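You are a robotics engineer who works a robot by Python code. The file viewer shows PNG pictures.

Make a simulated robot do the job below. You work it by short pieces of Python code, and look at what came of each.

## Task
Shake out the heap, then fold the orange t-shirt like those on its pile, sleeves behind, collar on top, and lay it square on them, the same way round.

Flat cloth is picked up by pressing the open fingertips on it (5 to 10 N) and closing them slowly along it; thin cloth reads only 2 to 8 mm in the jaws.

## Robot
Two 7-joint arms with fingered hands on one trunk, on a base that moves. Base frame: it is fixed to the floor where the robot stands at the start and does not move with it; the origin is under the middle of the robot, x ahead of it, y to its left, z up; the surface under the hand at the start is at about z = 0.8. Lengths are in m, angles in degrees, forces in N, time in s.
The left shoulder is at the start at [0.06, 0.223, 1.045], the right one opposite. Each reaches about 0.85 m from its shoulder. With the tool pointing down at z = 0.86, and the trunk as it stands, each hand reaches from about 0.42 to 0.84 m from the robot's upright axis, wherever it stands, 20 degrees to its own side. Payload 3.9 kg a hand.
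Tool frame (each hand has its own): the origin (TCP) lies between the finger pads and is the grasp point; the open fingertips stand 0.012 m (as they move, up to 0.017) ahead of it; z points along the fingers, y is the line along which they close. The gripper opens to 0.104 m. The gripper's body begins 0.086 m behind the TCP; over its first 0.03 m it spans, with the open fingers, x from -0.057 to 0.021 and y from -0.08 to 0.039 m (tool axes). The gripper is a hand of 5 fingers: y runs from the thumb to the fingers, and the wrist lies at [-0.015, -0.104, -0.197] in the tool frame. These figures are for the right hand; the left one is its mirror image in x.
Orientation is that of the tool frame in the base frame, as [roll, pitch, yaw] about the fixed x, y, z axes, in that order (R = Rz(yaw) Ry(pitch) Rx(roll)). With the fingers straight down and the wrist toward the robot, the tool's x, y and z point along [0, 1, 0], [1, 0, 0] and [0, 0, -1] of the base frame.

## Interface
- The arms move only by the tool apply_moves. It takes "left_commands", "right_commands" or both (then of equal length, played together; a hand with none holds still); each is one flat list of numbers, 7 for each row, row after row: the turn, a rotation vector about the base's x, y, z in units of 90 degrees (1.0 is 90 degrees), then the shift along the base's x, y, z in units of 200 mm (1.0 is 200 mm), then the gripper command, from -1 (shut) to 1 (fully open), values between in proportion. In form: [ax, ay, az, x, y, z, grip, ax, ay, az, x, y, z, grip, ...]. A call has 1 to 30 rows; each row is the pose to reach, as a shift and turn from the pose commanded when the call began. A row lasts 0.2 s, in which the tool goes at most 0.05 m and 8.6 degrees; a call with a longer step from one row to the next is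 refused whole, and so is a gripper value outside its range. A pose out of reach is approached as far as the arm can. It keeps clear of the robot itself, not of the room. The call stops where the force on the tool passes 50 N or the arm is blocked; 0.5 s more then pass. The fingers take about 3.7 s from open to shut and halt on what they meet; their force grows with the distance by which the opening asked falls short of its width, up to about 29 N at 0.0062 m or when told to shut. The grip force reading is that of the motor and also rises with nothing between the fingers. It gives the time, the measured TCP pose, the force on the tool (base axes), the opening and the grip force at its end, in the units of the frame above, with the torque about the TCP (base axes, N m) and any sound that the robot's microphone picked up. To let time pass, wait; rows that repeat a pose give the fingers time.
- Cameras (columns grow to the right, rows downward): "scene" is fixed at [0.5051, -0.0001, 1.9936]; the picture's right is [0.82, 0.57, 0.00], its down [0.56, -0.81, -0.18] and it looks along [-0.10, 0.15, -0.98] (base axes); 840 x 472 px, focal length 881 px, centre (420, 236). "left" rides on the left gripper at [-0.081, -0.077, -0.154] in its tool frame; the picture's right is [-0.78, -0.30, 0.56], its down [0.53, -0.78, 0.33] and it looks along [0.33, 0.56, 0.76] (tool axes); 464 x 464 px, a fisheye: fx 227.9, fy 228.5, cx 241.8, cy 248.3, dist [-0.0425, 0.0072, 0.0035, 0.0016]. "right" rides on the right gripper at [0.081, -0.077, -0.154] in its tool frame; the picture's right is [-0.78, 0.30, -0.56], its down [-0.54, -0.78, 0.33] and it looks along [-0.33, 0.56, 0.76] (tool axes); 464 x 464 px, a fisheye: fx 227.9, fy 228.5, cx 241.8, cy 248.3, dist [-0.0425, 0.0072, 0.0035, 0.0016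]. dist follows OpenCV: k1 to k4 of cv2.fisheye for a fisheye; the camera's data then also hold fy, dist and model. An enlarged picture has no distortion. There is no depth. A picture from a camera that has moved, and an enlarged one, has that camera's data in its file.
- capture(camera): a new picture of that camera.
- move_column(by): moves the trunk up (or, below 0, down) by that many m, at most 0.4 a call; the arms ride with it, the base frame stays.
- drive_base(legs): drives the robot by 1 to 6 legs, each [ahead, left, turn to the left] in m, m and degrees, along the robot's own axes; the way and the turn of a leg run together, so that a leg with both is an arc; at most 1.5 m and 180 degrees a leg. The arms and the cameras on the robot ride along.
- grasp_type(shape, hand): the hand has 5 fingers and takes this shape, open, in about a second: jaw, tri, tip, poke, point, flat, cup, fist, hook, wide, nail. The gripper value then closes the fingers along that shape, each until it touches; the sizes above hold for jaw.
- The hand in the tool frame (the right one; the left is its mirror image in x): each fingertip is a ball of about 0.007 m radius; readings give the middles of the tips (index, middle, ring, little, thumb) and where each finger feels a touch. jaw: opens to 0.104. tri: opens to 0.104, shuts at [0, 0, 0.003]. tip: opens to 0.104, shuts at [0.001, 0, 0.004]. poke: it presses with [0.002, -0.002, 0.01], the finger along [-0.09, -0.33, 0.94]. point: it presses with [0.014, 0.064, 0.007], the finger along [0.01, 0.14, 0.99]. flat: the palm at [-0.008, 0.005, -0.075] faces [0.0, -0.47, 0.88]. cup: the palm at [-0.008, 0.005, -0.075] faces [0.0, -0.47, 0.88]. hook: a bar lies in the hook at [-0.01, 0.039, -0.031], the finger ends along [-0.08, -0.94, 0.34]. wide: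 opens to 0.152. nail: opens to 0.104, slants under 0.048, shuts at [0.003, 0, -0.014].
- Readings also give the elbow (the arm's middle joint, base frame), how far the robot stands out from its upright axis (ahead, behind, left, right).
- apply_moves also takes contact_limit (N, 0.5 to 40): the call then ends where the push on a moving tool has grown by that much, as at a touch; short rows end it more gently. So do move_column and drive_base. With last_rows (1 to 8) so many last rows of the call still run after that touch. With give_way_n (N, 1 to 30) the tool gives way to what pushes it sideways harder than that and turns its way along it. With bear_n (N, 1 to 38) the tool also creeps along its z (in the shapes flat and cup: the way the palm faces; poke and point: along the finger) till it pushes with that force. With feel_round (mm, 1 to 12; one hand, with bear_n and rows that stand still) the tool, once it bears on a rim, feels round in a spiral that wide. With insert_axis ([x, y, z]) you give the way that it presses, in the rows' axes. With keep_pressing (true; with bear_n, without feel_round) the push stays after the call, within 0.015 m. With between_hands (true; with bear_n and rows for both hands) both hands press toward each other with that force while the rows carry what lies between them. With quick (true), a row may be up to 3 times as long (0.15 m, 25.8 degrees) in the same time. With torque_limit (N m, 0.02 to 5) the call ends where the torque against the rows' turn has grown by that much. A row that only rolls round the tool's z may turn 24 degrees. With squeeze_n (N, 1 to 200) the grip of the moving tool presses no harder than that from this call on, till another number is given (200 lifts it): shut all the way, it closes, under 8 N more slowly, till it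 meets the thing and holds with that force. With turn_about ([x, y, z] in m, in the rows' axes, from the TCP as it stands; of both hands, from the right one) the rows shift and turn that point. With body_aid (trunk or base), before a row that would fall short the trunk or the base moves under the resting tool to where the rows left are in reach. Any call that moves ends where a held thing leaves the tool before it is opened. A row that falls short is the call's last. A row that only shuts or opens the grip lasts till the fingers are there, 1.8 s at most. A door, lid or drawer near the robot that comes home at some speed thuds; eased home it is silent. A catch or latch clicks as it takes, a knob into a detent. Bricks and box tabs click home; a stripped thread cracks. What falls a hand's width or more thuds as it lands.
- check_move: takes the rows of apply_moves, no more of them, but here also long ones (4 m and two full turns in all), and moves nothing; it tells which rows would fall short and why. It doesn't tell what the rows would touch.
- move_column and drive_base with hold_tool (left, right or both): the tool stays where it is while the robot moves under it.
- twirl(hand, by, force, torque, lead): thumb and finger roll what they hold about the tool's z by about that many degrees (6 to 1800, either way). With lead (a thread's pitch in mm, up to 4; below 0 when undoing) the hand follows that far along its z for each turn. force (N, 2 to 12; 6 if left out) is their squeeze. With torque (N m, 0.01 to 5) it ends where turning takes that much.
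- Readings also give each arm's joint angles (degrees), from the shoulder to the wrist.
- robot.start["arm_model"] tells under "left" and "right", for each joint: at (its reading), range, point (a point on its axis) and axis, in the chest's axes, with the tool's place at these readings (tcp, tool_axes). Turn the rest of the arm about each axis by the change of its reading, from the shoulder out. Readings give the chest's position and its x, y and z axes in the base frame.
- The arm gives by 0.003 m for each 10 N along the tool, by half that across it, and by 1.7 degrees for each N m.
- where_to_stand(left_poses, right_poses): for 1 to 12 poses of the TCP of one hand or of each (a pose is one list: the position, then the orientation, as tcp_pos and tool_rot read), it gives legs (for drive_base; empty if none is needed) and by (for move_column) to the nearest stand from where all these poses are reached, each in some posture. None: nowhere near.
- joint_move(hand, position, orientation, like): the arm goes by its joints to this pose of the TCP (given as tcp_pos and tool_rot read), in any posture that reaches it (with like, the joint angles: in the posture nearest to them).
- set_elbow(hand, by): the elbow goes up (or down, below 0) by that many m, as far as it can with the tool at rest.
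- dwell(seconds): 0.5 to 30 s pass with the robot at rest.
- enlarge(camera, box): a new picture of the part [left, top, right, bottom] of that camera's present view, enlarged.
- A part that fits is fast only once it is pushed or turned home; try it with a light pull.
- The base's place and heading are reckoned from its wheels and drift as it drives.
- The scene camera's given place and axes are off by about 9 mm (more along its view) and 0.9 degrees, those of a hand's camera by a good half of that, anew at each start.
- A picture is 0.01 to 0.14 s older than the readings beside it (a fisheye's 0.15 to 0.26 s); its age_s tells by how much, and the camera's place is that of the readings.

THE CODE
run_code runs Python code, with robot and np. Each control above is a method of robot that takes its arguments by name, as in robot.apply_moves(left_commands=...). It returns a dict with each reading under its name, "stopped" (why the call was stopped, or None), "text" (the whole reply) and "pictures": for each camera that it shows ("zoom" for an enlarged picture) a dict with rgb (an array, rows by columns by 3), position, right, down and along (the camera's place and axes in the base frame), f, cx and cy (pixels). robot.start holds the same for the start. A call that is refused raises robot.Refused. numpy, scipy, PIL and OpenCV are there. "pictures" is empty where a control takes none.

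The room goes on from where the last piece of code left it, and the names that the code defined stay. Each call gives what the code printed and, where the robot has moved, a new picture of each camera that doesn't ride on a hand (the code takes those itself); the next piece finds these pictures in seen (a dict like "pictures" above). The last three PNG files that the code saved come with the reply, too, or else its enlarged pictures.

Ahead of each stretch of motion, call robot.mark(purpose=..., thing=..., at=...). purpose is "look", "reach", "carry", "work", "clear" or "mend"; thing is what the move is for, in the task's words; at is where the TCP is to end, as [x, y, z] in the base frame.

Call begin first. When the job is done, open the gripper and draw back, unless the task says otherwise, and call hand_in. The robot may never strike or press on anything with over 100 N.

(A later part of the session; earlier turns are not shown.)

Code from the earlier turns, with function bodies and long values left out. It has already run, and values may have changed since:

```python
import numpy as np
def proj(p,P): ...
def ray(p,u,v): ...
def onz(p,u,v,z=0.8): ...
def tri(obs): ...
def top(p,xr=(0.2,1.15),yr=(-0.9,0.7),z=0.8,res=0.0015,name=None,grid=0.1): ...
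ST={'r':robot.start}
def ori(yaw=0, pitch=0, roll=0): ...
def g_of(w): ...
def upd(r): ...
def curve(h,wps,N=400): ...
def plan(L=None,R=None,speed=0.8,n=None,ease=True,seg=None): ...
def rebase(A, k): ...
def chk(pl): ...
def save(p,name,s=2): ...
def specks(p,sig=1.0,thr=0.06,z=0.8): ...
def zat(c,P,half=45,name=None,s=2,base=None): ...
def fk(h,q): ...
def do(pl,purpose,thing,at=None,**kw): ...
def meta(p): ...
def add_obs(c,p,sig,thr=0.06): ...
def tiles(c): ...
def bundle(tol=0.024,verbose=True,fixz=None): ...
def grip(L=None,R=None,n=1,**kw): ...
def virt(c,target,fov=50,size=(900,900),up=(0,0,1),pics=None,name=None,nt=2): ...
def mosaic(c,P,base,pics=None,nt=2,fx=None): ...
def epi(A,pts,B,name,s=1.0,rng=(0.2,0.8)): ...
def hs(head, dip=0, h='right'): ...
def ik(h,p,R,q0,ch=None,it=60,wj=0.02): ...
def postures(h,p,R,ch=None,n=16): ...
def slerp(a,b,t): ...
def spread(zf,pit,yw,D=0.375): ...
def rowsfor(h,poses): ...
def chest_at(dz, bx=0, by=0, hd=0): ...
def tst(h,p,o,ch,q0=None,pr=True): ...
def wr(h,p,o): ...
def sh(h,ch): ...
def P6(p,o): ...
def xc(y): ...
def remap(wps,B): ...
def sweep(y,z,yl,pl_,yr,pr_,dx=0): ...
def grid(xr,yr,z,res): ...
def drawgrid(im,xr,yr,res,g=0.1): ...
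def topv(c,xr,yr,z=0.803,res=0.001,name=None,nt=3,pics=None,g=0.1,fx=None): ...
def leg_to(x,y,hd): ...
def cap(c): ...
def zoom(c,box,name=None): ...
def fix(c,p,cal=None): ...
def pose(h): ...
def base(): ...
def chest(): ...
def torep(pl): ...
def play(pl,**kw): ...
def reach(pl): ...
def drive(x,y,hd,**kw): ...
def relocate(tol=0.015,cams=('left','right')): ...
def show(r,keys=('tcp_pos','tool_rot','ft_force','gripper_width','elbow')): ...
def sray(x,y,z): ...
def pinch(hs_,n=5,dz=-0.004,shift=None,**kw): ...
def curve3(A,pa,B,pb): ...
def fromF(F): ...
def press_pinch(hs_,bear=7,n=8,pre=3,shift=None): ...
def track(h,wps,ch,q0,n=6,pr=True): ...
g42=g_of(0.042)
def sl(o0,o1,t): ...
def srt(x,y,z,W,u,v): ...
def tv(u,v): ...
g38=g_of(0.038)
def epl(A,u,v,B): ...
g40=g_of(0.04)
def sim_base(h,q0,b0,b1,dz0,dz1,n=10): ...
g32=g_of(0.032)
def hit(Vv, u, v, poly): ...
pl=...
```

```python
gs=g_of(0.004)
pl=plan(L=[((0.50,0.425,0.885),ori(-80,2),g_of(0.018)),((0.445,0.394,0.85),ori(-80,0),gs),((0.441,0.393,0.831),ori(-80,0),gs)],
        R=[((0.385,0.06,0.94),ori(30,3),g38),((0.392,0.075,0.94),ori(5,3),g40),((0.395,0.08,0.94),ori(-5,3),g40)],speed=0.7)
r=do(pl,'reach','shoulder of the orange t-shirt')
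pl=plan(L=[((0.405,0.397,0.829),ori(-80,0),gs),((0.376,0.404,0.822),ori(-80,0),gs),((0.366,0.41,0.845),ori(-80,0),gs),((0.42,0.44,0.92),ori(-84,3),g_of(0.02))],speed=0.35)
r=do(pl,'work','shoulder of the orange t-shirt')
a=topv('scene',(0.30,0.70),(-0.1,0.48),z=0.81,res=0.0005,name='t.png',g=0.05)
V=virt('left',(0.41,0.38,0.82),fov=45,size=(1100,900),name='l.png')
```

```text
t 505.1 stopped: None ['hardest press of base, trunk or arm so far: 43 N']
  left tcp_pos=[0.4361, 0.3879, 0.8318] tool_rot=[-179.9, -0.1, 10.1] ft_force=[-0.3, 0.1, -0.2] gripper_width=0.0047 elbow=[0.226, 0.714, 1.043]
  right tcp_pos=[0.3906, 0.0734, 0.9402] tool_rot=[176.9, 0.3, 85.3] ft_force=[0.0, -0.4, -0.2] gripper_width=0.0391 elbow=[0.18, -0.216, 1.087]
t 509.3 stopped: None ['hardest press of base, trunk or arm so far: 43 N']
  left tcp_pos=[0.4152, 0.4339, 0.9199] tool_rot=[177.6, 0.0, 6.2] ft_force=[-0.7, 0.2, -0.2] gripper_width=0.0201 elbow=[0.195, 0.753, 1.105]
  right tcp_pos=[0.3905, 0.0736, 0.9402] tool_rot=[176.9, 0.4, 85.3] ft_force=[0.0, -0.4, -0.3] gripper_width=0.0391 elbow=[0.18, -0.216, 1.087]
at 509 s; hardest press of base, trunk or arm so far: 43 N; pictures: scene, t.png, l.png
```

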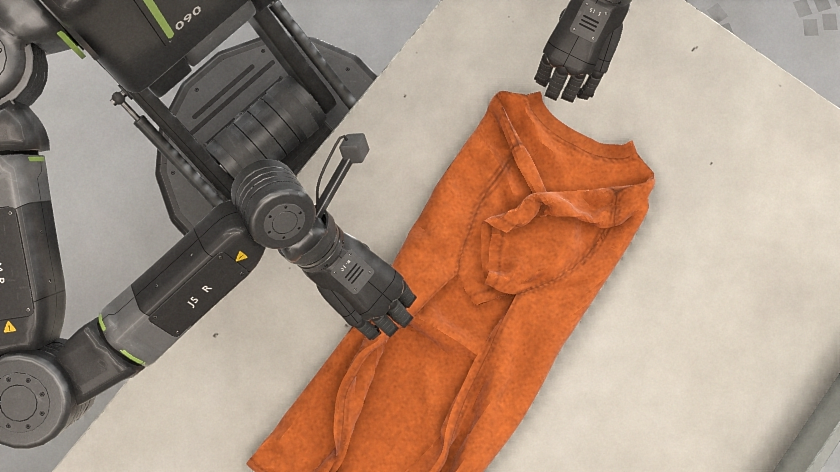

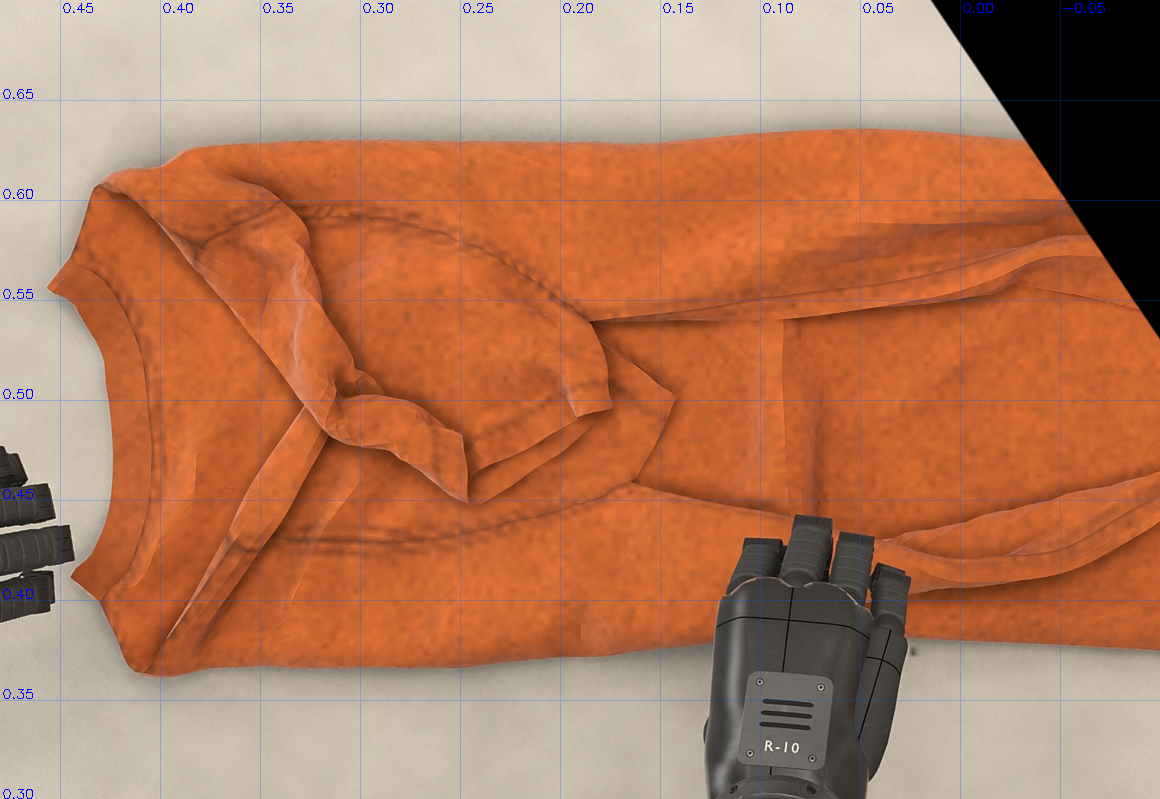

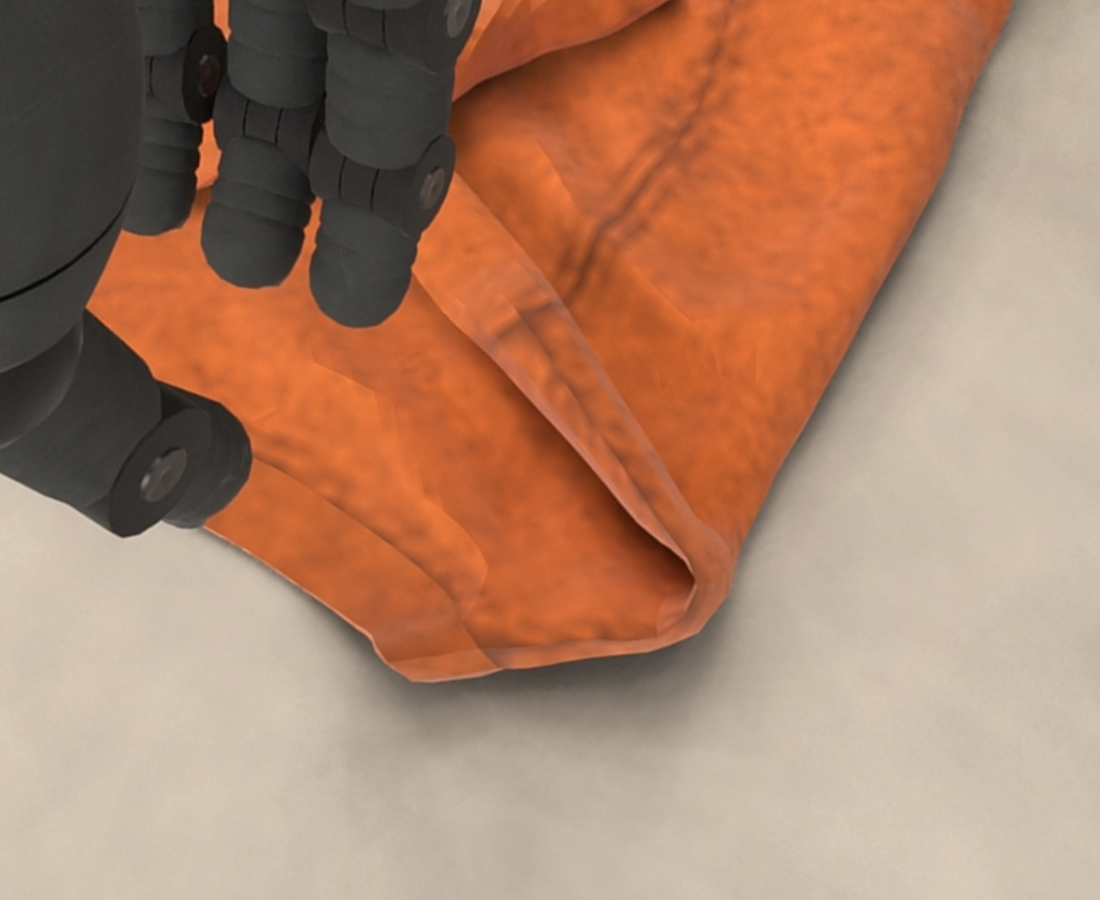

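```python
r=ST['r']; qL=r['left_joint angles']; qR=r['right_joint angles']; print(qL,qR)
for dz in (0.12,0.05):
  for b in [(-0.01,0.0,-14),(0.0,0.08,-20)]:
    ch=chest_at(dz,*b); print('HEM',dz,b)
    track('left',[((0.42,0.15,0.92),ori(-84,3)),((0.605,-0.178,0.815),ori(-92,4)),((0.60,0.0,0.99),ori(-92,4))],ch,qL)
    track('right',[((0.39,-0.2,0.94),ori(-5,3)),((0.41,-0.175,0.815),ori(-68,4)),((0.405,0.0,0.99),ori(-55,4))],ch,qR)
  for b in [(0.0,0.42,-10),(0.0,0.42,0)]:
    ch=chest_at(dz,*b); print('TOP',dz,b)
    track('left',[((0.6,0.2,1.0),ori(-84,3)),((0.6,0.105,1.1),ori(-88,5)),((0.59,0.385,0.85),ori(-95,22)),((0.585,0.395,0.82),ori(-100,8))],ch,qL)
    track('right',[((0.4,0.1,1.0),ori(-5,3)),((0.405,0.105,1.1),ori(-55,5)),((0.40,0.37,0.85),ori(-60,22)),((0.40,0.378,0.82),ori(-65,8))],ch,qR)
```

```text
[35.8, 76.1, -37.2, 116.5, 104.1, -61.9, -43.3] [73.2, 38.5, -77.7, 128.9, 38.8, -91.2, 76.4]
HEM 0.12 (-0.01, 0.0, -14)
  left [ 0.6  -0.18  0.82] OK  [ 76.  -8. -51.  10.  87. -63. -76.] 0.003 0.4 el [0.36 0.07 1.08] d 0.635
  left [0.6  0.   0.99] OK  [ 76.  30. -52.  65.  94. -82. -50.] 0.0 0.0 el [0.38 0.29 1.09] d 0.554
  right [ 0.41 -0.18  0.82] OK  [  82.   11. -107.   97.   52. -106.  144.] 0.0 0.0 el [ 0.26 -0.35  1.1 ] d 0.448
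  right [0.4  0.   0.99] OK  [ 118.  -16. -108.   89.   89.  -99.  141.] 0.0 0.0 el [ 0.27 -0.19  1.29] d 0.477
HEM 0.12 (0.0, 0.08, -20)
  left [ 0.6  -0.18  0.82] BAD [ 77. -12. -51.   3.  87. -58. -74.] 0.013 0.2 el [0.36 0.1  1.09] d 0.643
  left [0.6  0.   0.99] BAD [ 169.  -22.  -56.    3.   86. -113. -171.] 0.695 154.1 el [0.12 0.13 1.46] d 0.54
  right [ 0.41 -0.18  0.82] OK  [  76.   19.  -98.   99.   39. -107.  129.] 0.0 0.0 el [ 0.2  -0.33  1.07] d 0.439
  right [0.4  0.   0.99] OK  [ 118.   -8. -108.   99.   83.  -96.  138.] 0.0 0.0 el [ 0.25 -0.18  1.29] d 0.438
TOP 0.12 (0.0, 0.42, -10)
  left [0.6 0.1 1.1] BAD [ 97. -16. -55.  20.  85. -70. -42.] 0.062 4.9 el [0.35 0.47 1.2 ] d 0.689
  left [0.59 0.38 0.85] BAD [ 169.  -22.  -68.    3.   79. -112. -171.] 0.808 149.5 el [0.11 0.48 1.46] d 0.585
  left [0.58 0.4  0.82] BAD [ 140.  -22.  -94.    3.   63. -114. -166.] 0.647 120.3 el [0.25 0.46 1.38] d 0.59
  right [0.4 0.1 1.1] OK  [ 127.   45. -105.  119.   75. -104.  111.] 0.0 0.0 el [ 0.16 -0.06  1.3 ] d 0.353
  right [0.4  0.37 0.85] OK  [  95.  -19. -124.   89.   71. -111.  160.] 0.0 0.0 el [0.31 0.26 1.16] d 0.477
  right [0.4  0.38 0.82] OK  [  89.  -11. -117.   88.   69. -106.  158.] 0.0 0.0 el [0.32 0.22 1.13] d 0.482
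TOP 0.12 (0.0, 0.42, 0)
  left [0.6 0.1 1.1] BAD [ 97. -17. -59.  20.  90. -68. -43.] 0.147 13.5 el [0.34 0.53 1.2 ] d 0.724
  left [0.59 0.38 0.85] BAD [ 69.   2. -49.  27. 104. -75. -89.] 0.0 0.0 el [0.33 0.64 1.04] d 0.622
  left [0.58 0.4  0.82] BAD [ 73.  -4. -55.  19.  96. -77. -90.] 0.0 0.0 el [0.34 0.61 1.06] d 0.628
  right [0.4 0.1 1.1] OK  [ 131.   58. -107.  127.   76. -111.  114.] 0.0 0.0 el [ 0.18 -0.07  1.28] d 0.317
  right [0.4  0.37 0.85] OK  [  99.  -12. -128.   96.   79. -108.  169.] 0.0 0.0 el [0.35 0.28 1.19] d 0.451
  right [0.4  0.38 0.82] OK  [  93.   -3. -120.   96.   74. -104.  166.] 0.0 0.0 el [0.36 0.23 1.15] d 0.453
HEM 0.05 (-0.01, 0.0, -14)
  left [ 0.6  -0.18  0.82] OK  [ 77.   4. -56.  41.  84. -68. -54.] 0.0 0.0 el [0.39 0.14 0.99] d 0.604
  left [0.6  0.   0.99] OK  [ 88.  33. -54.  69.  99. -86. -43.] 0.0 0.0 el [0.4  0.29 1.06] d 0.543
  right [ 0.41 -0.18  0.82] OK  [ 104.    9. -114.  106.   70. -102.  151.] 0.0 0.0 el [ 0.29 -0.34  1.13] d 0.413
  right [0.4  0.   0.99] OK  [ 135.  -15. -106.   90.  100.  -98.  137.] 0.0 0.0 el [ 0.25 -0.19  1.28] d 0.474
HEM 0.05 (0.0, 0.08, -20)
  left [ 0.6  -0.18  0.82] OK  [ 79.   1. -56.  37.  82. -64. -50.] 0.0 0.0 el [0.41 0.16 1.  ] d 0.611
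  left [0.6  0.   0.99] OK  [ 86.  32. -53.  74.  95. -82. -34.] 0.0 0.0 el [0.44 0.33 1.05] d 0.529
  right [ 0.41 -0.18  0.82] OK  [  99.   18. -109.  108.   59. -103.  140.] 0.0 0.0 el [ 0.24 -0.34  1.1 ] d 0.402
  right [0.4  0.   0.99] OK  [ 135.   -7. -106.  100.   95.  -95.  134.] 0.0 0.0 el [ 0.23 -0.18  1.29] d 0.435
TOP 0.05 (0.0, 0.42, -10)
  left [0.6 0.1 1.1] BAD [108. -16. -53.  20.  87. -75. -38.] 0.06 5.1 el [0.37 0.47 1.16] d 0.69
  left [0.59 0.38 0.85] BAD [ 135.  -22.  -68.    3.   82. -107. -148.] 0.416 111.3 el [0.29 0.45 1.28] d 0.55
  left [0.58 0.4  0.82] BAD [ 126.  -22.  -68.    3.   92. -108. -171.] 0.376 116.9 el [0.32 0.45 1.24] d 0.557
  right [0.4 0.1 1.1] OK  [ 143.   44. -107.  116.   86. -105.  106.] 0.0 0.0 el [ 0.15 -0.05  1.27] d 0.369
  right [0.4  0.37 0.85] OK  [ 116.  -21. -122.   97.   86. -107.  162.] 0.0 0.0 el [0.31 0.27 1.18] d 0.446
  right [0.4  0.38 0.82] OK  [ 110.  -14. -118.   96.   85. -101.  162.] 0.0 0.0 el [0.33 0.23 1.16] d 0.451
TOP 0.05 (0.0, 0.42, 0)
  left [0.6 0.1 1.1] BAD [108. -17. -56.  20.  92. -72. -39.] 0.142 13.9 el [0.35 0.53 1.16] d 0.726
  left [0.59 0.38 0.85] BAD [ 73.  10. -52.  50. 105. -74. -71.] 0.0 0.0 el [0.35 0.68 0.97] d 0.588
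  left [0.58 0.4  0.82] BAD [ 77.   7. -59.  46.  98. -78. -71.] 0.0 0.0 el [0.36 0.67 0.99] d 0.595
  right [0.4 0.1 1.1] OK  [ 150.   56. -111.  123.   86. -112.  109.] 0.0 0.0 el [ 0.17 -0.07  1.25] d 0.336
  right [0.4  0.37 0.85] OK  [ 120.  -15. -127.  105.   93. -102.  170.] 0.0 0.0 el [0.34 0.3  1.21] d 0.417
  right [0.4  0.38 0.82] OK  [ 114.   -6. -123.  104.   91.  -97.  169.] 0.0 0.0 el [0.36 0.25 1.18] d 0.42
at 509 s; hardest press of base, trunk or arm so far: 43 N; pictures: none, as the robot has not moved
```

```python
robot.mark(purpose='reach',thing='hem of the orange t-shirt',at=[0.605,-0.17,0.87])
r=drive(-0.012,-0.03,-15)
r=upd(robot.move_column(by=-0.05)); show(r)
print(pose('left')[0],pose('right')[0],chest()[0])
pl=plan(L=[((0.52,0.02,0.90),ori(-88,4),g32),((0.605,-0.15,0.885),ori(-92,4),g40)],
        R=[((0.39,-0.20,0.90),ori(-35,4),g40),((0.41,-0.16,0.885),ori(-66,4),g40)],speed=0.9)
print(reach(pl))
r=do(pl,'reach','hem of the orange t-shirt')
relocate()
b=topv('left',(0.32,0.70),(-0.30,0.0),z=0.808,res=0.0004,name='l.png',g=0.05)
c=topv('right',(0.32,0.70),(-0.30,0.0),z=0.808,res=0.0004,name='r.png',g=0.05)
```

```text
t 511.4 stopped: None ['hardest press of base, trunk or arm so far: 43 N']
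  left tcp_pos=[0.4119, 0.1409, 0.9191] tool_rot=[177.3, 0.0, 3.8] ft_force=[-0.8, 0.2, -0.1] gripper_width=0.0201 elbow=[0.204, 0.466, 1.105]
  right tcp_pos=[0.3723, -0.2181, 0.9408] tool_rot=[176.8, 0.5, 82.9] ft_force=[0.2, 0.0, -0.1] gripper_width=0.0391 elbow=[0.15, -0.501, 1.087]
[-0.0131, -0.0352, -15.1]
t 512.6 stopped: None ['hardest press of base, trunk or arm so far: 43 N']
  left tcp_pos=[0.4116, 0.1379, 0.8698] tool_rot=[177.3, 0.0, 3.8] ft_force=[-0.5, 0.2, -0.1] gripper_width=0.0201 elbow=[0.204, 0.464, 1.037]
  right tcp_pos=[0.3718, -0.2206, 0.8908] tool_rot=[177.0, 0.3, 82.9] ft_force=[0.4, -0.5, -0.2] gripper_width=0.0394 elbow=[0.144, -0.461, 0.934]
[0.41567347 0.1432242  0.8698    ] [ 0.37537828 -0.21522047  0.8908    ] [-0.01385985 -0.02538261  1.1216    ]
(True, 'every row is in reach')
t 515.7 stopped: None ['hardest press of base, trunk or arm so far: 43 N']
  left tcp_pos=[0.6021, -0.1542, 0.8848] tool_rot=[176.3, 0.2, -1.7] ft_force=[-0.5, 0.1, -0.3] gripper_width=0.0394 elbow=[0.387, 0.148, 1.013]
  right tcp_pos=[0.4073, -0.166, 0.8843] tool_rot=[175.8, 0.3, 24.3] ft_force=[0.4, -0.5, -0.4] gripper_width=0.0394 elbow=[0.278, -0.355, 1.127]
matched 4 of 4 spread [0.18 0.4 ] shift mm [-0.8  1.7] deg 0.19 rms mm 0.51
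at 516 s; hardest press of base, trunk or arm so far: 43 N; pictures: scene, l.png, r.png
```

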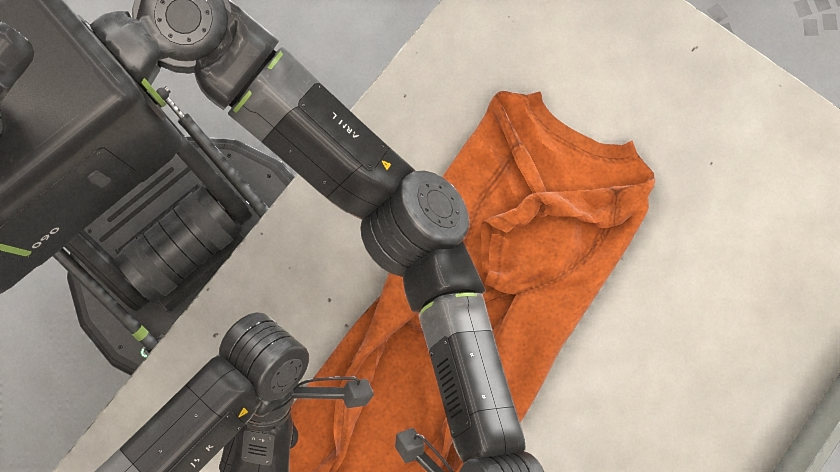

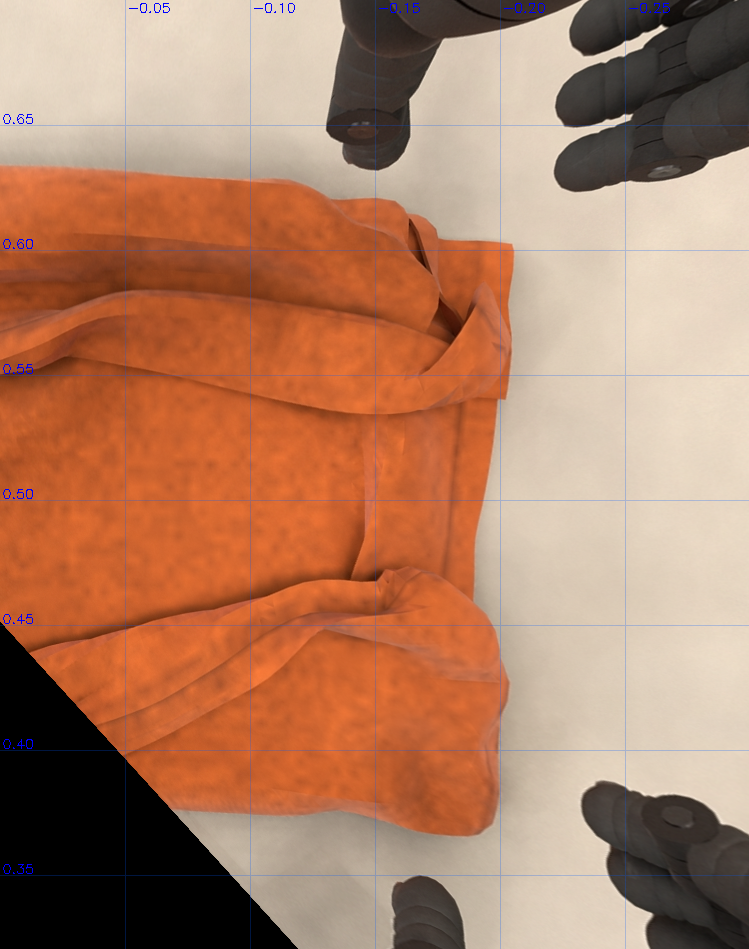

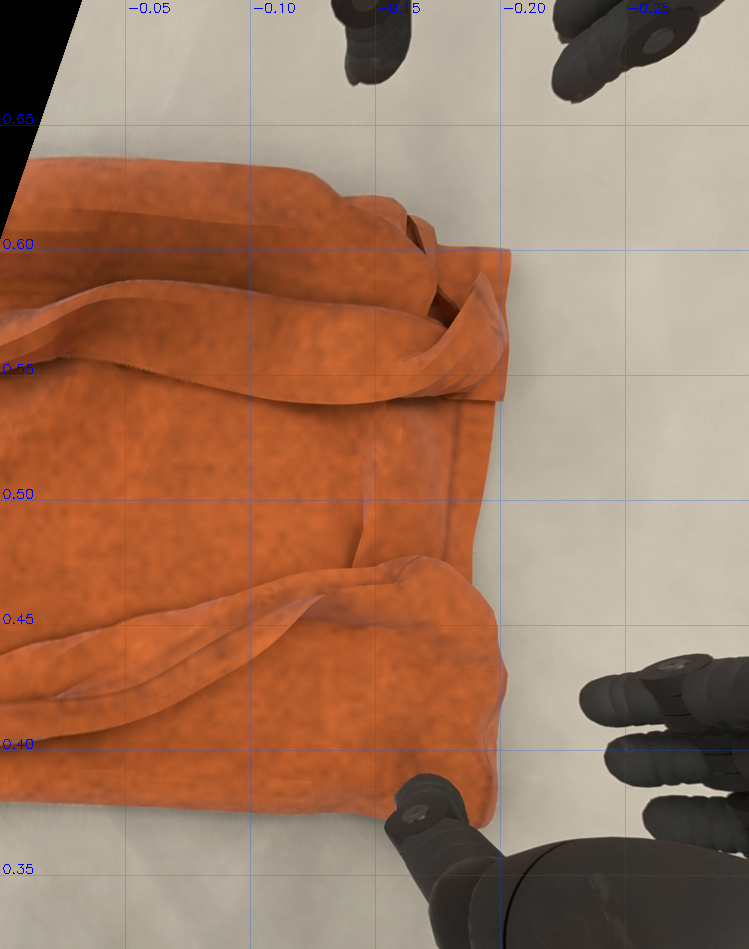

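```python
V=virt('left',(0.585,-0.165,0.81),fov=42,size=(1000,900),up=(0,-1,0.5),name='l.png')
V2=virt('right',(0.585,-0.165,0.81),fov=42,size=(1000,900),name='r.png')
V3=virt('left',(0.41,-0.17,0.81),fov=42,size=(1000,900),name='l2.png')
```

```text
at 516 s; hardest press of base, trunk or arm so far: 43 N; pictures: l.png, r.png, l2.png
```

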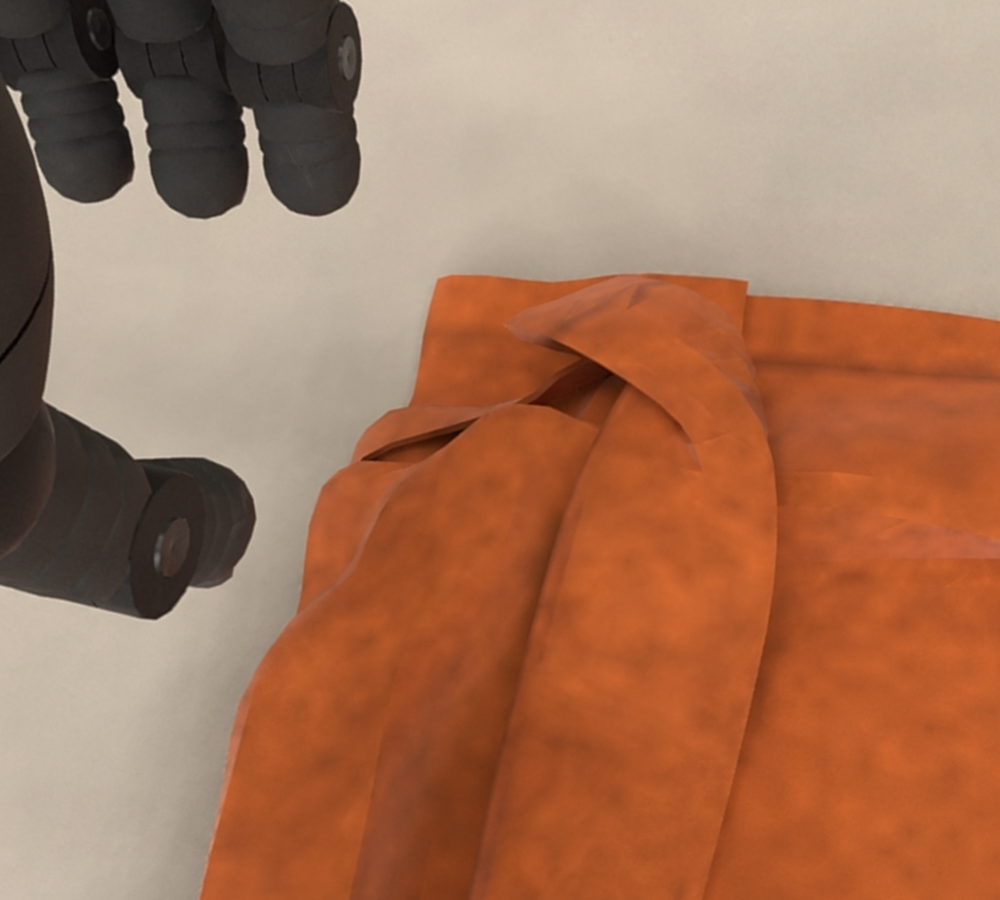

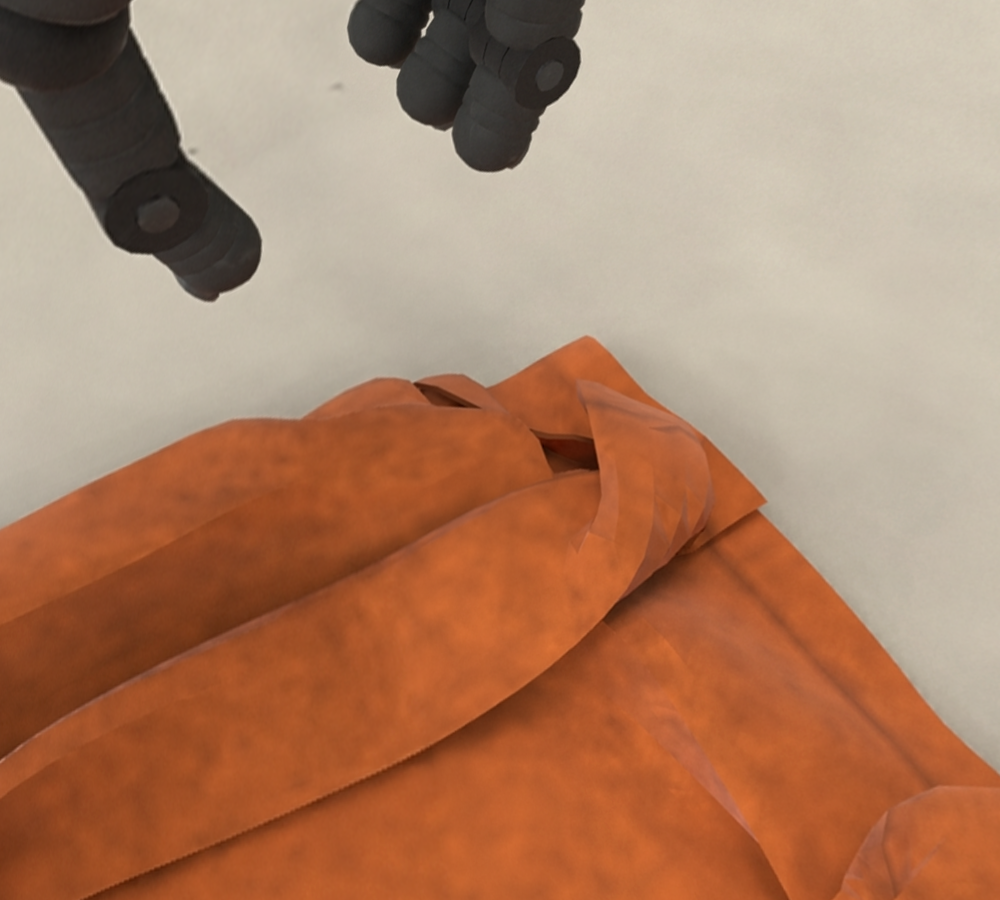

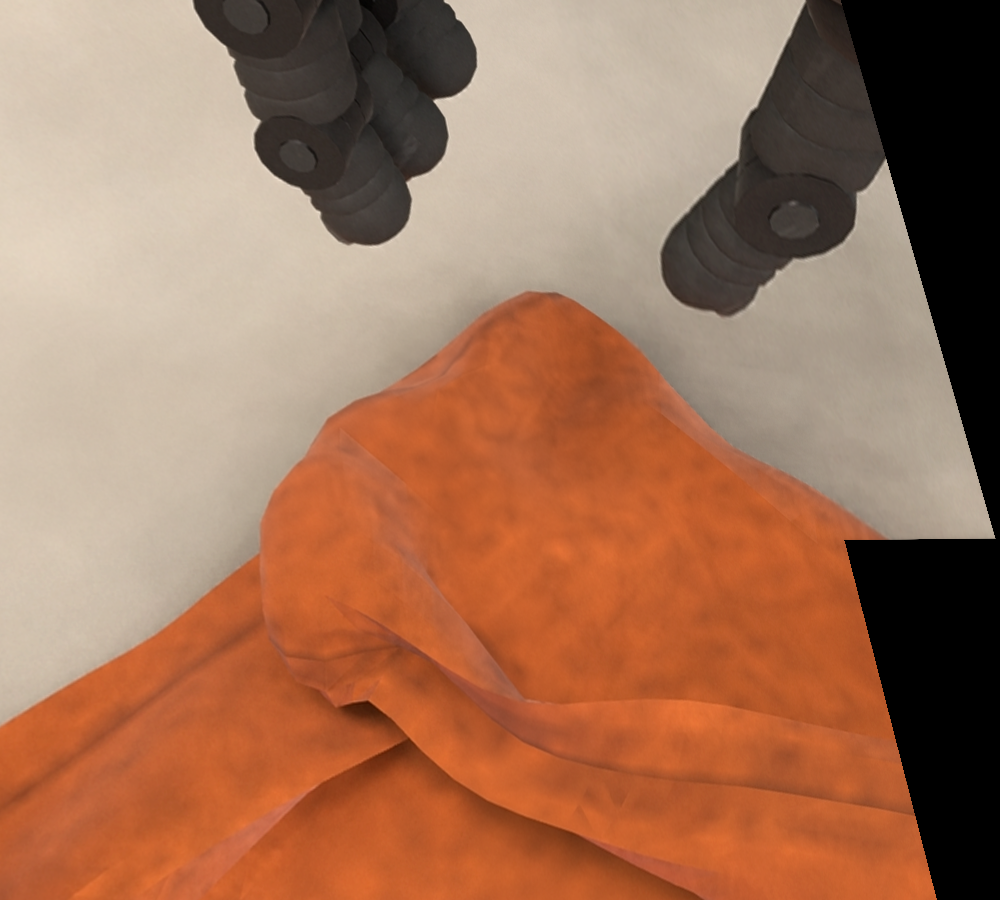

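```python
g44=g_of(0.044)
oL=ori(-95,1,0); oR=ori(-66,3,3)
pl=plan(L=[((0.592,-0.166,0.823),oL,g44)],R=[((0.404,-0.165,0.821),oR,g44)],speed=0.45)
print(reach(pl))
r=do(pl,'reach','hem of the orange t-shirt')
r=press_pinch(['left','right'],bear=7,n=10)
print(pose('left')[0],pose('right')[0])
pl=plan(L=[((0.593,-0.172,0.852),ori(-95,3,0),-1)],R=[((0.404,-0.171,0.852),ori(-65,3,3),-1)],speed=0.35)
r=do(pl,'work','hem of the orange t-shirt')
V=virt('left',(0.43,-0.165,0.825),fov=55,size=(1000,800),name='l.png')
V2=virt('right',(0.57,-0.165,0.825),fov=55,size=(1000,800),name='r.png')
```

```text
(True, 'every row is in reach')
t 517.7 stopped: None ['hardest press of base, trunk or arm so far: 43 N']
  left tcp_pos=[0.5901, -0.1728, 0.8233] tool_rot=[179.0, -0.2, -5.1] ft_force=[-0.6, 0.1, 0.1] gripper_width=0.0434 elbow=[0.378, 0.125, 0.995]
  right tcp_pos=[0.402, -0.1716, 0.8216] tool_rot=[177.1, -3.2, 23.8] ft_force=[0.4, -0.4, 0.3] gripper_width=0.0428 elbow=[0.277, -0.359, 1.112]
t 524.8 stopped: None ['hardest press of base, trunk or arm so far: 43 N']
  left tcp_pos=[0.5896, -0.1742, 0.8132] tool_rot=[178.7, -0.4, -5.1] ft_force=[0.5, 0.4, 7.3] gripper_width=0.0056 elbow=[0.375, 0.121, 0.992]
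  right tcp_pos=[0.4021, -0.1712, 0.814] tool_rot=[176.8, -3.3, 23.7] ft_force=[-1.2, -0.9, 8.1] gripper_width=0.0077 elbow=[0.277, -0.356, 1.106]
left 29.3 None [[-0.0025, 0.0113, 0.004], [0.011, 0.0109, 0.004], [0.0285, 0.0066, -0.0006], [0.0427, 0.0078, -0.0122], [-0.0001, -0.0017, 0.0002]]
right 28.8 None [[0.009, 0.0109, 0.0044], [-0.0114, 0.0111, 0.0028], [-0.0287, 0.0085, 0.0008], [-0.0435, 0.0093, -0.0124], [0.0022, -0.0053, 0.0003]]
[ 0.59148726 -0.16741286  0.8132    ] [ 0.40398167 -0.1647852   0.814     ]
t 526.3 stopped: None ['hardest press of base, trunk or arm so far: 43 N']
  left tcp_pos=[0.5914, -0.1776, 0.8485] tool_rot=[177.4, 0.2, -5.4] ft_force=[-0.6, 0.7, -0.5] gripper_width=0.0043 elbow=[0.381, 0.122, 1.004]
  right tcp_pos=[0.4023, -0.1771, 0.849] tool_rot=[177.3, -3.0, 24.7] ft_force=[0.2, 0.2, -0.6] gripper_width=0.0053 elbow=[0.273, -0.369, 1.126]
at 526 s; hardest press of base, trunk or arm so far: 43 N; pictures: scene, l.png, r.png
```

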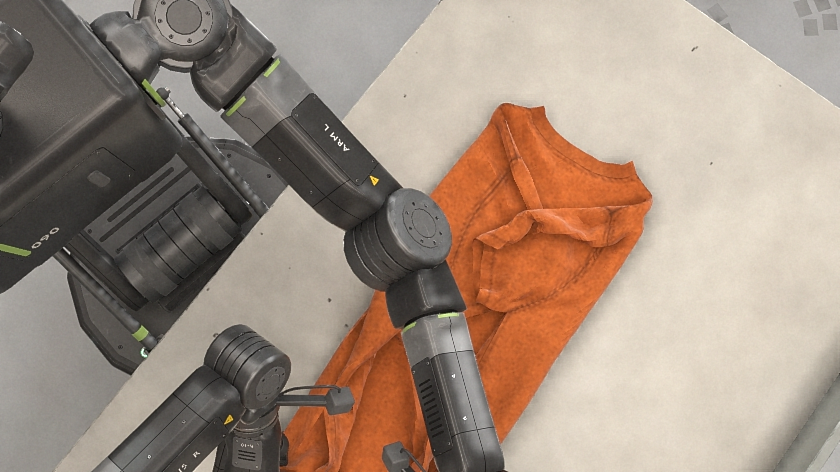

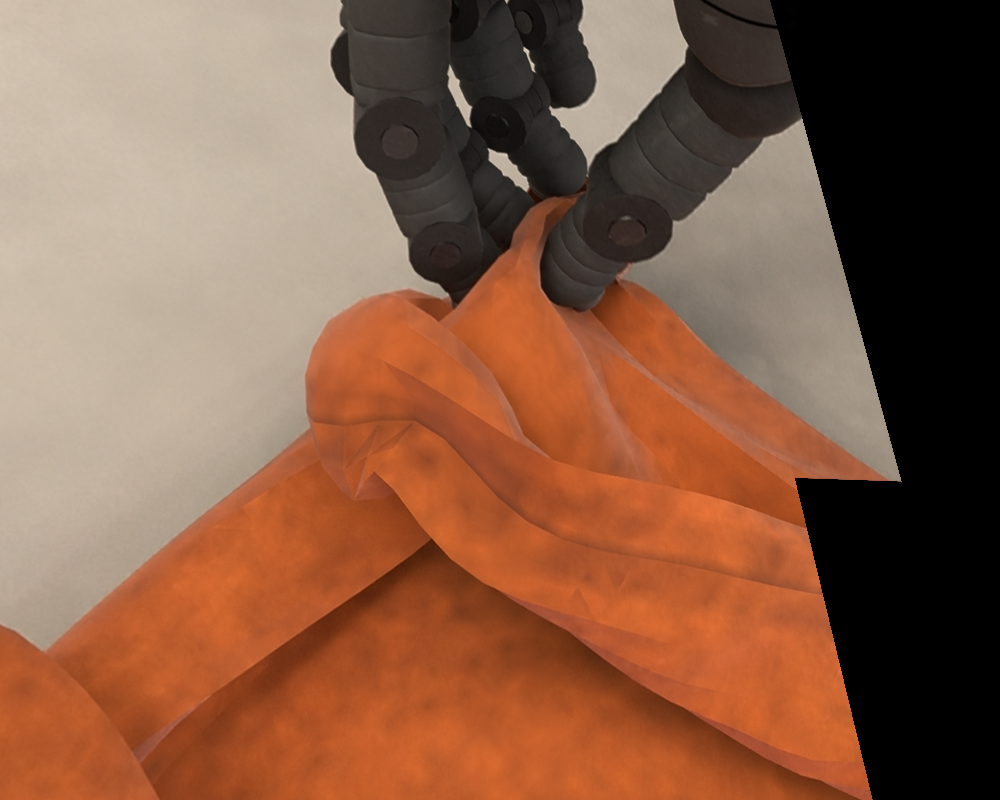

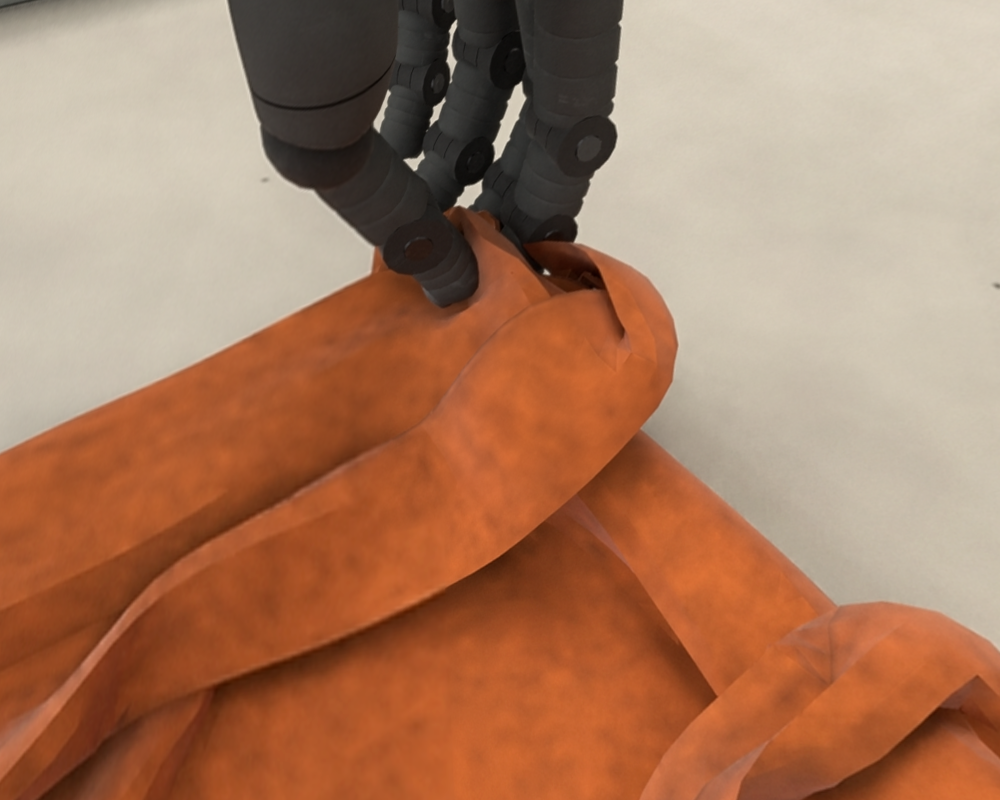

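```python
b,hd=base()
robot.mark(purpose='work',thing='hem of the orange t-shirt',at=[0.594,-0.272,0.85])
r=drive(b[0]+0.0,b[1]-0.10,hd)
relocate()
print(pose('left')[0],pose('right')[0],base())
a=topv('scene',(0.30,0.70),(-0.15,0.40),z=0.81,res=0.0005,name='t.png',g=0.05)
```

```text
t 528.3 stopped: None ['hardest press of base, trunk or arm so far: 43 N']
  left tcp_pos=[0.5914, -0.2766, 0.8484] tool_rot=[177.2, 0.3, -5.4] ft_force=[-0.7, 0.2, -0.5] gripper_width=0.0043 elbow=[0.381, 0.023, 1.004]
  right tcp_pos=[0.402, -0.2762, 0.8485] tool_rot=[177.3, -2.9, 24.7] ft_force=[0.0, -0.5, 0.0] gripper_width=0.0053 elbow=[0.273, -0.469, 1.126]
[-0.0125, -0.1344, -14.9]
matched 14 of 15 spread [0.19 0.57] shift mm [ 0.7 -0.9] deg -0.03 rms mm 0.69
[ 0.59418282 -0.27062129  0.8484    ] [ 0.40478244 -0.27049617  0.8485    ] (array([-0.00992292, -0.12929788,  0.        ]), np.float64(-14.816846410799682))
at 528 s; hardest press of base, trunk or arm so far: 43 N; pictures: scene, t.png
```

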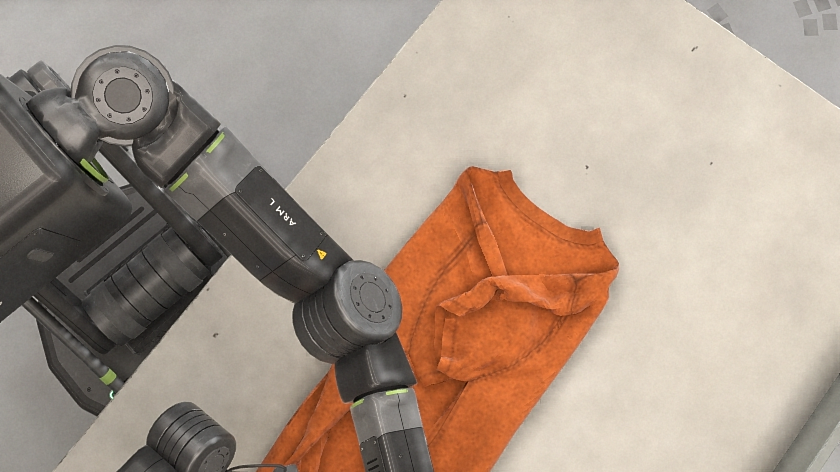

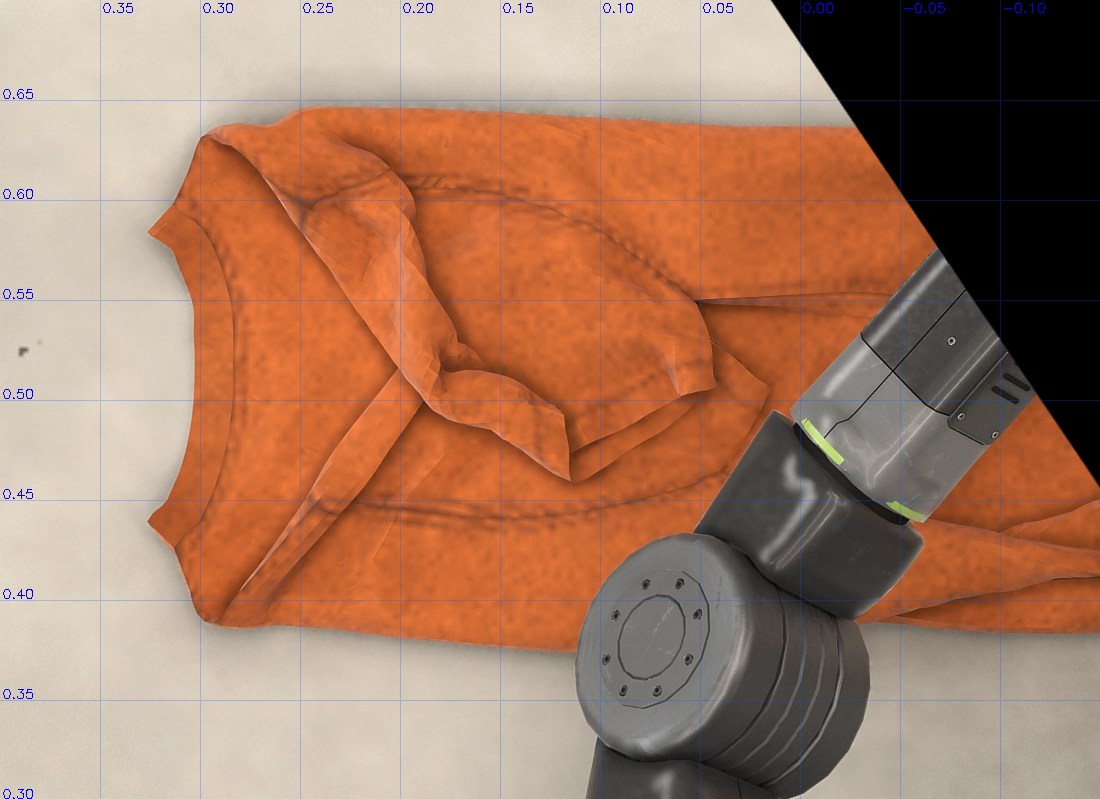

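```python
r=ST['r']; qL=r['left_joint angles']; qR=r['right_joint angles']; print(qL,qR,chest()[0])
dz=0.07
def chain(h,q,steps):
    cur=pose(h); b=(-0.01,-0.129,-14.8)
    for s in steps:
        if len(s)==3:
            for t in np.linspace(0,1,9)[1:]:
                q,e,a,el=ik(h,cur[0],cur[1],q,chest_at(dz,*(np.array(b)*(1-t)+np.array(s)*t)),it=30)
            b=s; print('  base',s,np.round(q),round(e,4),'d',round(np.linalg.norm(wr(h,*cur)-sh(h,chest_at(dz,*b))),3))
        else:
            q=track(h,[cur,s],chest_at(dz,*b),q); cur=s
    return q
B1=(-0.003,0.10,-16); B2=(0.008,0.33,-12)
chain('left',qL,[((0.598,-0.11,0.985),ori(-90,6)),B1,((0.602,-0.035,1.055),ori(-88,6)),((0.606,0.09,0.945),ori(-92,12)),B2,((0.608,0.195,0.85),ori(-95,18)),((0.608,0.30,0.84),ori(-97,10)),((0.61,0.26,0.82),ori(-98,6))])
chain('right',qR,[((0.407,-0.11,0.985),ori(-55,6,3)),B1,((0.409,-0.035,1.055),ori(-52,6,3)),((0.413,0.09,0.945),ori(-55,10,3)),B2,((0.415,0.195,0.85),ori(-64,16,3)),((0.415,0.30,0.84),ori(-64,10,3)),((0.418,0.26,0.82),ori(-68,6,3))])
```

```text
[72.4, 7.4, -47.1, 47.0, 78.4, -76.3, -55.1] [97.4, 8.4, -106.4, 105.9, 64.9, -106.7, 149.0] [-0.01282669 -0.1267021   1.1206    ]
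  left [ 0.6  -0.11  0.98] OK  [ 79.  36. -47.  73.  96. -85. -44.] 0.0 0.0 el [0.39 0.18 1.05] d 0.532
  base (-0.003, 0.1, -16) [ 91.   7. -62.  48.  93. -72. -38.] 0.0 d 0.592
  left [ 0.6  -0.04  1.06] OK  [ 96.  18. -61.  59.  97. -78. -33.] 0.0 0.0 el [0.43 0.3  1.12] d 0.569
  left [0.61 0.09 0.94] OK  [ 77.  38. -54.  73. 105. -74. -50.] 0.0 0.0 el [0.4  0.41 1.04] d 0.532
  base (0.008, 0.33, -12) [ 87.  -3. -60.  36.  96. -66. -51.] 0.0 d 0.612
  left [0.61 0.2  0.85] OK  [ 71.  14. -53.  52.  99. -65. -63.] 0.0 0.0 el [0.4  0.54 0.99] d 0.583
  left [0.61 0.3  0.84] OK  [ 69.  25. -53.  61.  98. -74. -63.] 0.0 0.0 el [0.39 0.6  0.99] d 0.563
  left [0.61 0.26 0.82] OK  [ 71.  18. -57.  54.  94. -72. -63.] 0.0 0.0 el [0.4  0.56 0.99] d 0.58
  right [ 0.41 -0.11  0.98] OK  [ 129.  -19. -106.   88.   94.  -98.  141.] 0.0 0.0 el [ 0.26 -0.3   1.28] d 0.481
  base (-0.003, 0.1, -16) [ 130.   18. -114.  118.   80.  -93.  135.] 0.0 d 0.359
  right [ 0.41 -0.04  1.06] OK  [ 139.    8. -108.  109.   92.  -94.  130.] 0.0 0.0 el [ 0.21 -0.22  1.33] d 0.399
  right [0.41 0.09 0.94] OK  [ 125.  -20. -110.   93.   88.  -98.  146.] 0.0 0.0 el [ 0.27 -0.08  1.25] d 0.463
  base (0.008, 0.33, -12) [ 124.   25. -118.  126.   69.  -97.  142.] 0.0 d 0.324
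  right [0.42 0.2  0.85] OK  [ 110.   -4. -122.  107.   75. -104.  164.] 0.0 0.0 el [0.32 0.08 1.18] d 0.406
  right [0.42 0.3  0.84] OK  [ 106.  -17. -116.   93.   79. -104.  161.] 0.0 0.0 el [0.33 0.15 1.16] d 0.465
  right [0.42 0.26 0.82] OK  [ 103.   -8. -117.   97.   77. -102.  162.] 0.0 0.0 el [0.33 0.1  1.14] d 0.449
at 528 s; hardest press of base, trunk or arm so far: 43 N; pictures: none, as the robot has not moved
```

```python
pl=plan(L=[((0.595,-0.235,0.868),ori(-94,4),-1),((0.598,-0.115,0.98),ori(-90,6),-1)],R=[((0.405,-0.235,0.868),ori(-63,4,3),-1),((0.407,-0.115,0.98),ori(-54,6,3),-1)],speed=0.6)
r=do(pl,'work','hem half of the orange t-shirt')
robot.mark(purpose='work',thing='hem half of the orange t-shirt',at=[0.598,-0.115,0.98])
r=drive(-0.003,0.10,-16,hold_tool='both')
pl=plan(L=[((0.602,-0.035,1.052),ori(-89,6),-1)],R=[((0.410,-0.035,1.052),ori(-53,6,3),-1)],speed=0.5)
r=do(pl,'work','hem half of the orange t-shirt')
relocate(); print(pose('left')[0],pose('right')[0])
a=topv('scene',(0.30,0.70),(-0.15,0.40),z=0.81,res=0.0006,name='t.png',g=0.05)
V=virt('left',(0.50,-0.02,0.88),fov=90,size=(1000,900),up=(0,-1,0.5),name='l.png')
V2=virt('right',(0.52,-0.02,0.88),fov=90,size=(1000,900),up=(0,-1,0.5),name='r.png')
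```

```text
t 531.4 stopped: None ['hardest press of base, trunk or arm so far: 43 N']
  left tcp_pos=[0.595, -0.1218, 0.9795] tool_rot=[174.2, -0.1, -0.4] ft_force=[-0.7, 0.0, -0.6] gripper_width=0.0043 elbow=[0.384, 0.149, 1.027]
  right tcp_pos=[0.4042, -0.1208, 0.9803] tool_rot=[174.0, -3.2, 36.0] ft_force=[0.4, -0.4, -0.7] gripper_width=0.0053 elbow=[0.28, -0.336, 1.203]
t 536.6 stopped: None ['hardest press of base, trunk or arm so far: 43 N']
  left tcp_pos=[0.5948, -0.124, 0.9792] tool_rot=[173.9, -0.1, -0.2] ft_force=[-0.8, 0.4, -0.6] gripper_width=0.0043 elbow=[0.396, 0.199, 1.074]
  right tcp_pos=[0.404, -0.1231, 0.9797] tool_rot=[174.1, -3.1, 35.8] ft_force=[-0.1, -0.2, -0.6] gripper_width=0.0053 elbow=[0.216, -0.3211, 1.206]
[-0.0058, 0.0994, -15.7]
t 538.4 stopped: None ['hardest press of base, trunk or arm so far: 43 N']
  left tcp_pos=[0.5998, -0.0395, 1.0519] tool_rot=[173.9, 0.0, 0.9] ft_force=[-0.5, 0.0, -0.6] gripper_width=0.0043 elbow=[0.412, 0.26, 1.089]
  right tcp_pos=[0.4074, -0.0395, 1.052] tool_rot=[174.1, -2.9, 36.7] ft_force=[0.2, -0.1, -0.6] gripper_width=0.0053 elbow=[0.216, -0.235, 1.301]
matched 13 of 13 spread [0.53 0.78] shift mm [-0.6  0.4] deg 0.03 rms mm 1.04
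[ 0.60153947 -0.03295866  1.0519    ] [ 0.40913983 -0.03332738  1.052     ]
at 539 s; hardest press of base, trunk or arm so far: 43 N; pictures: scene, t.png, l.png, r.png
```

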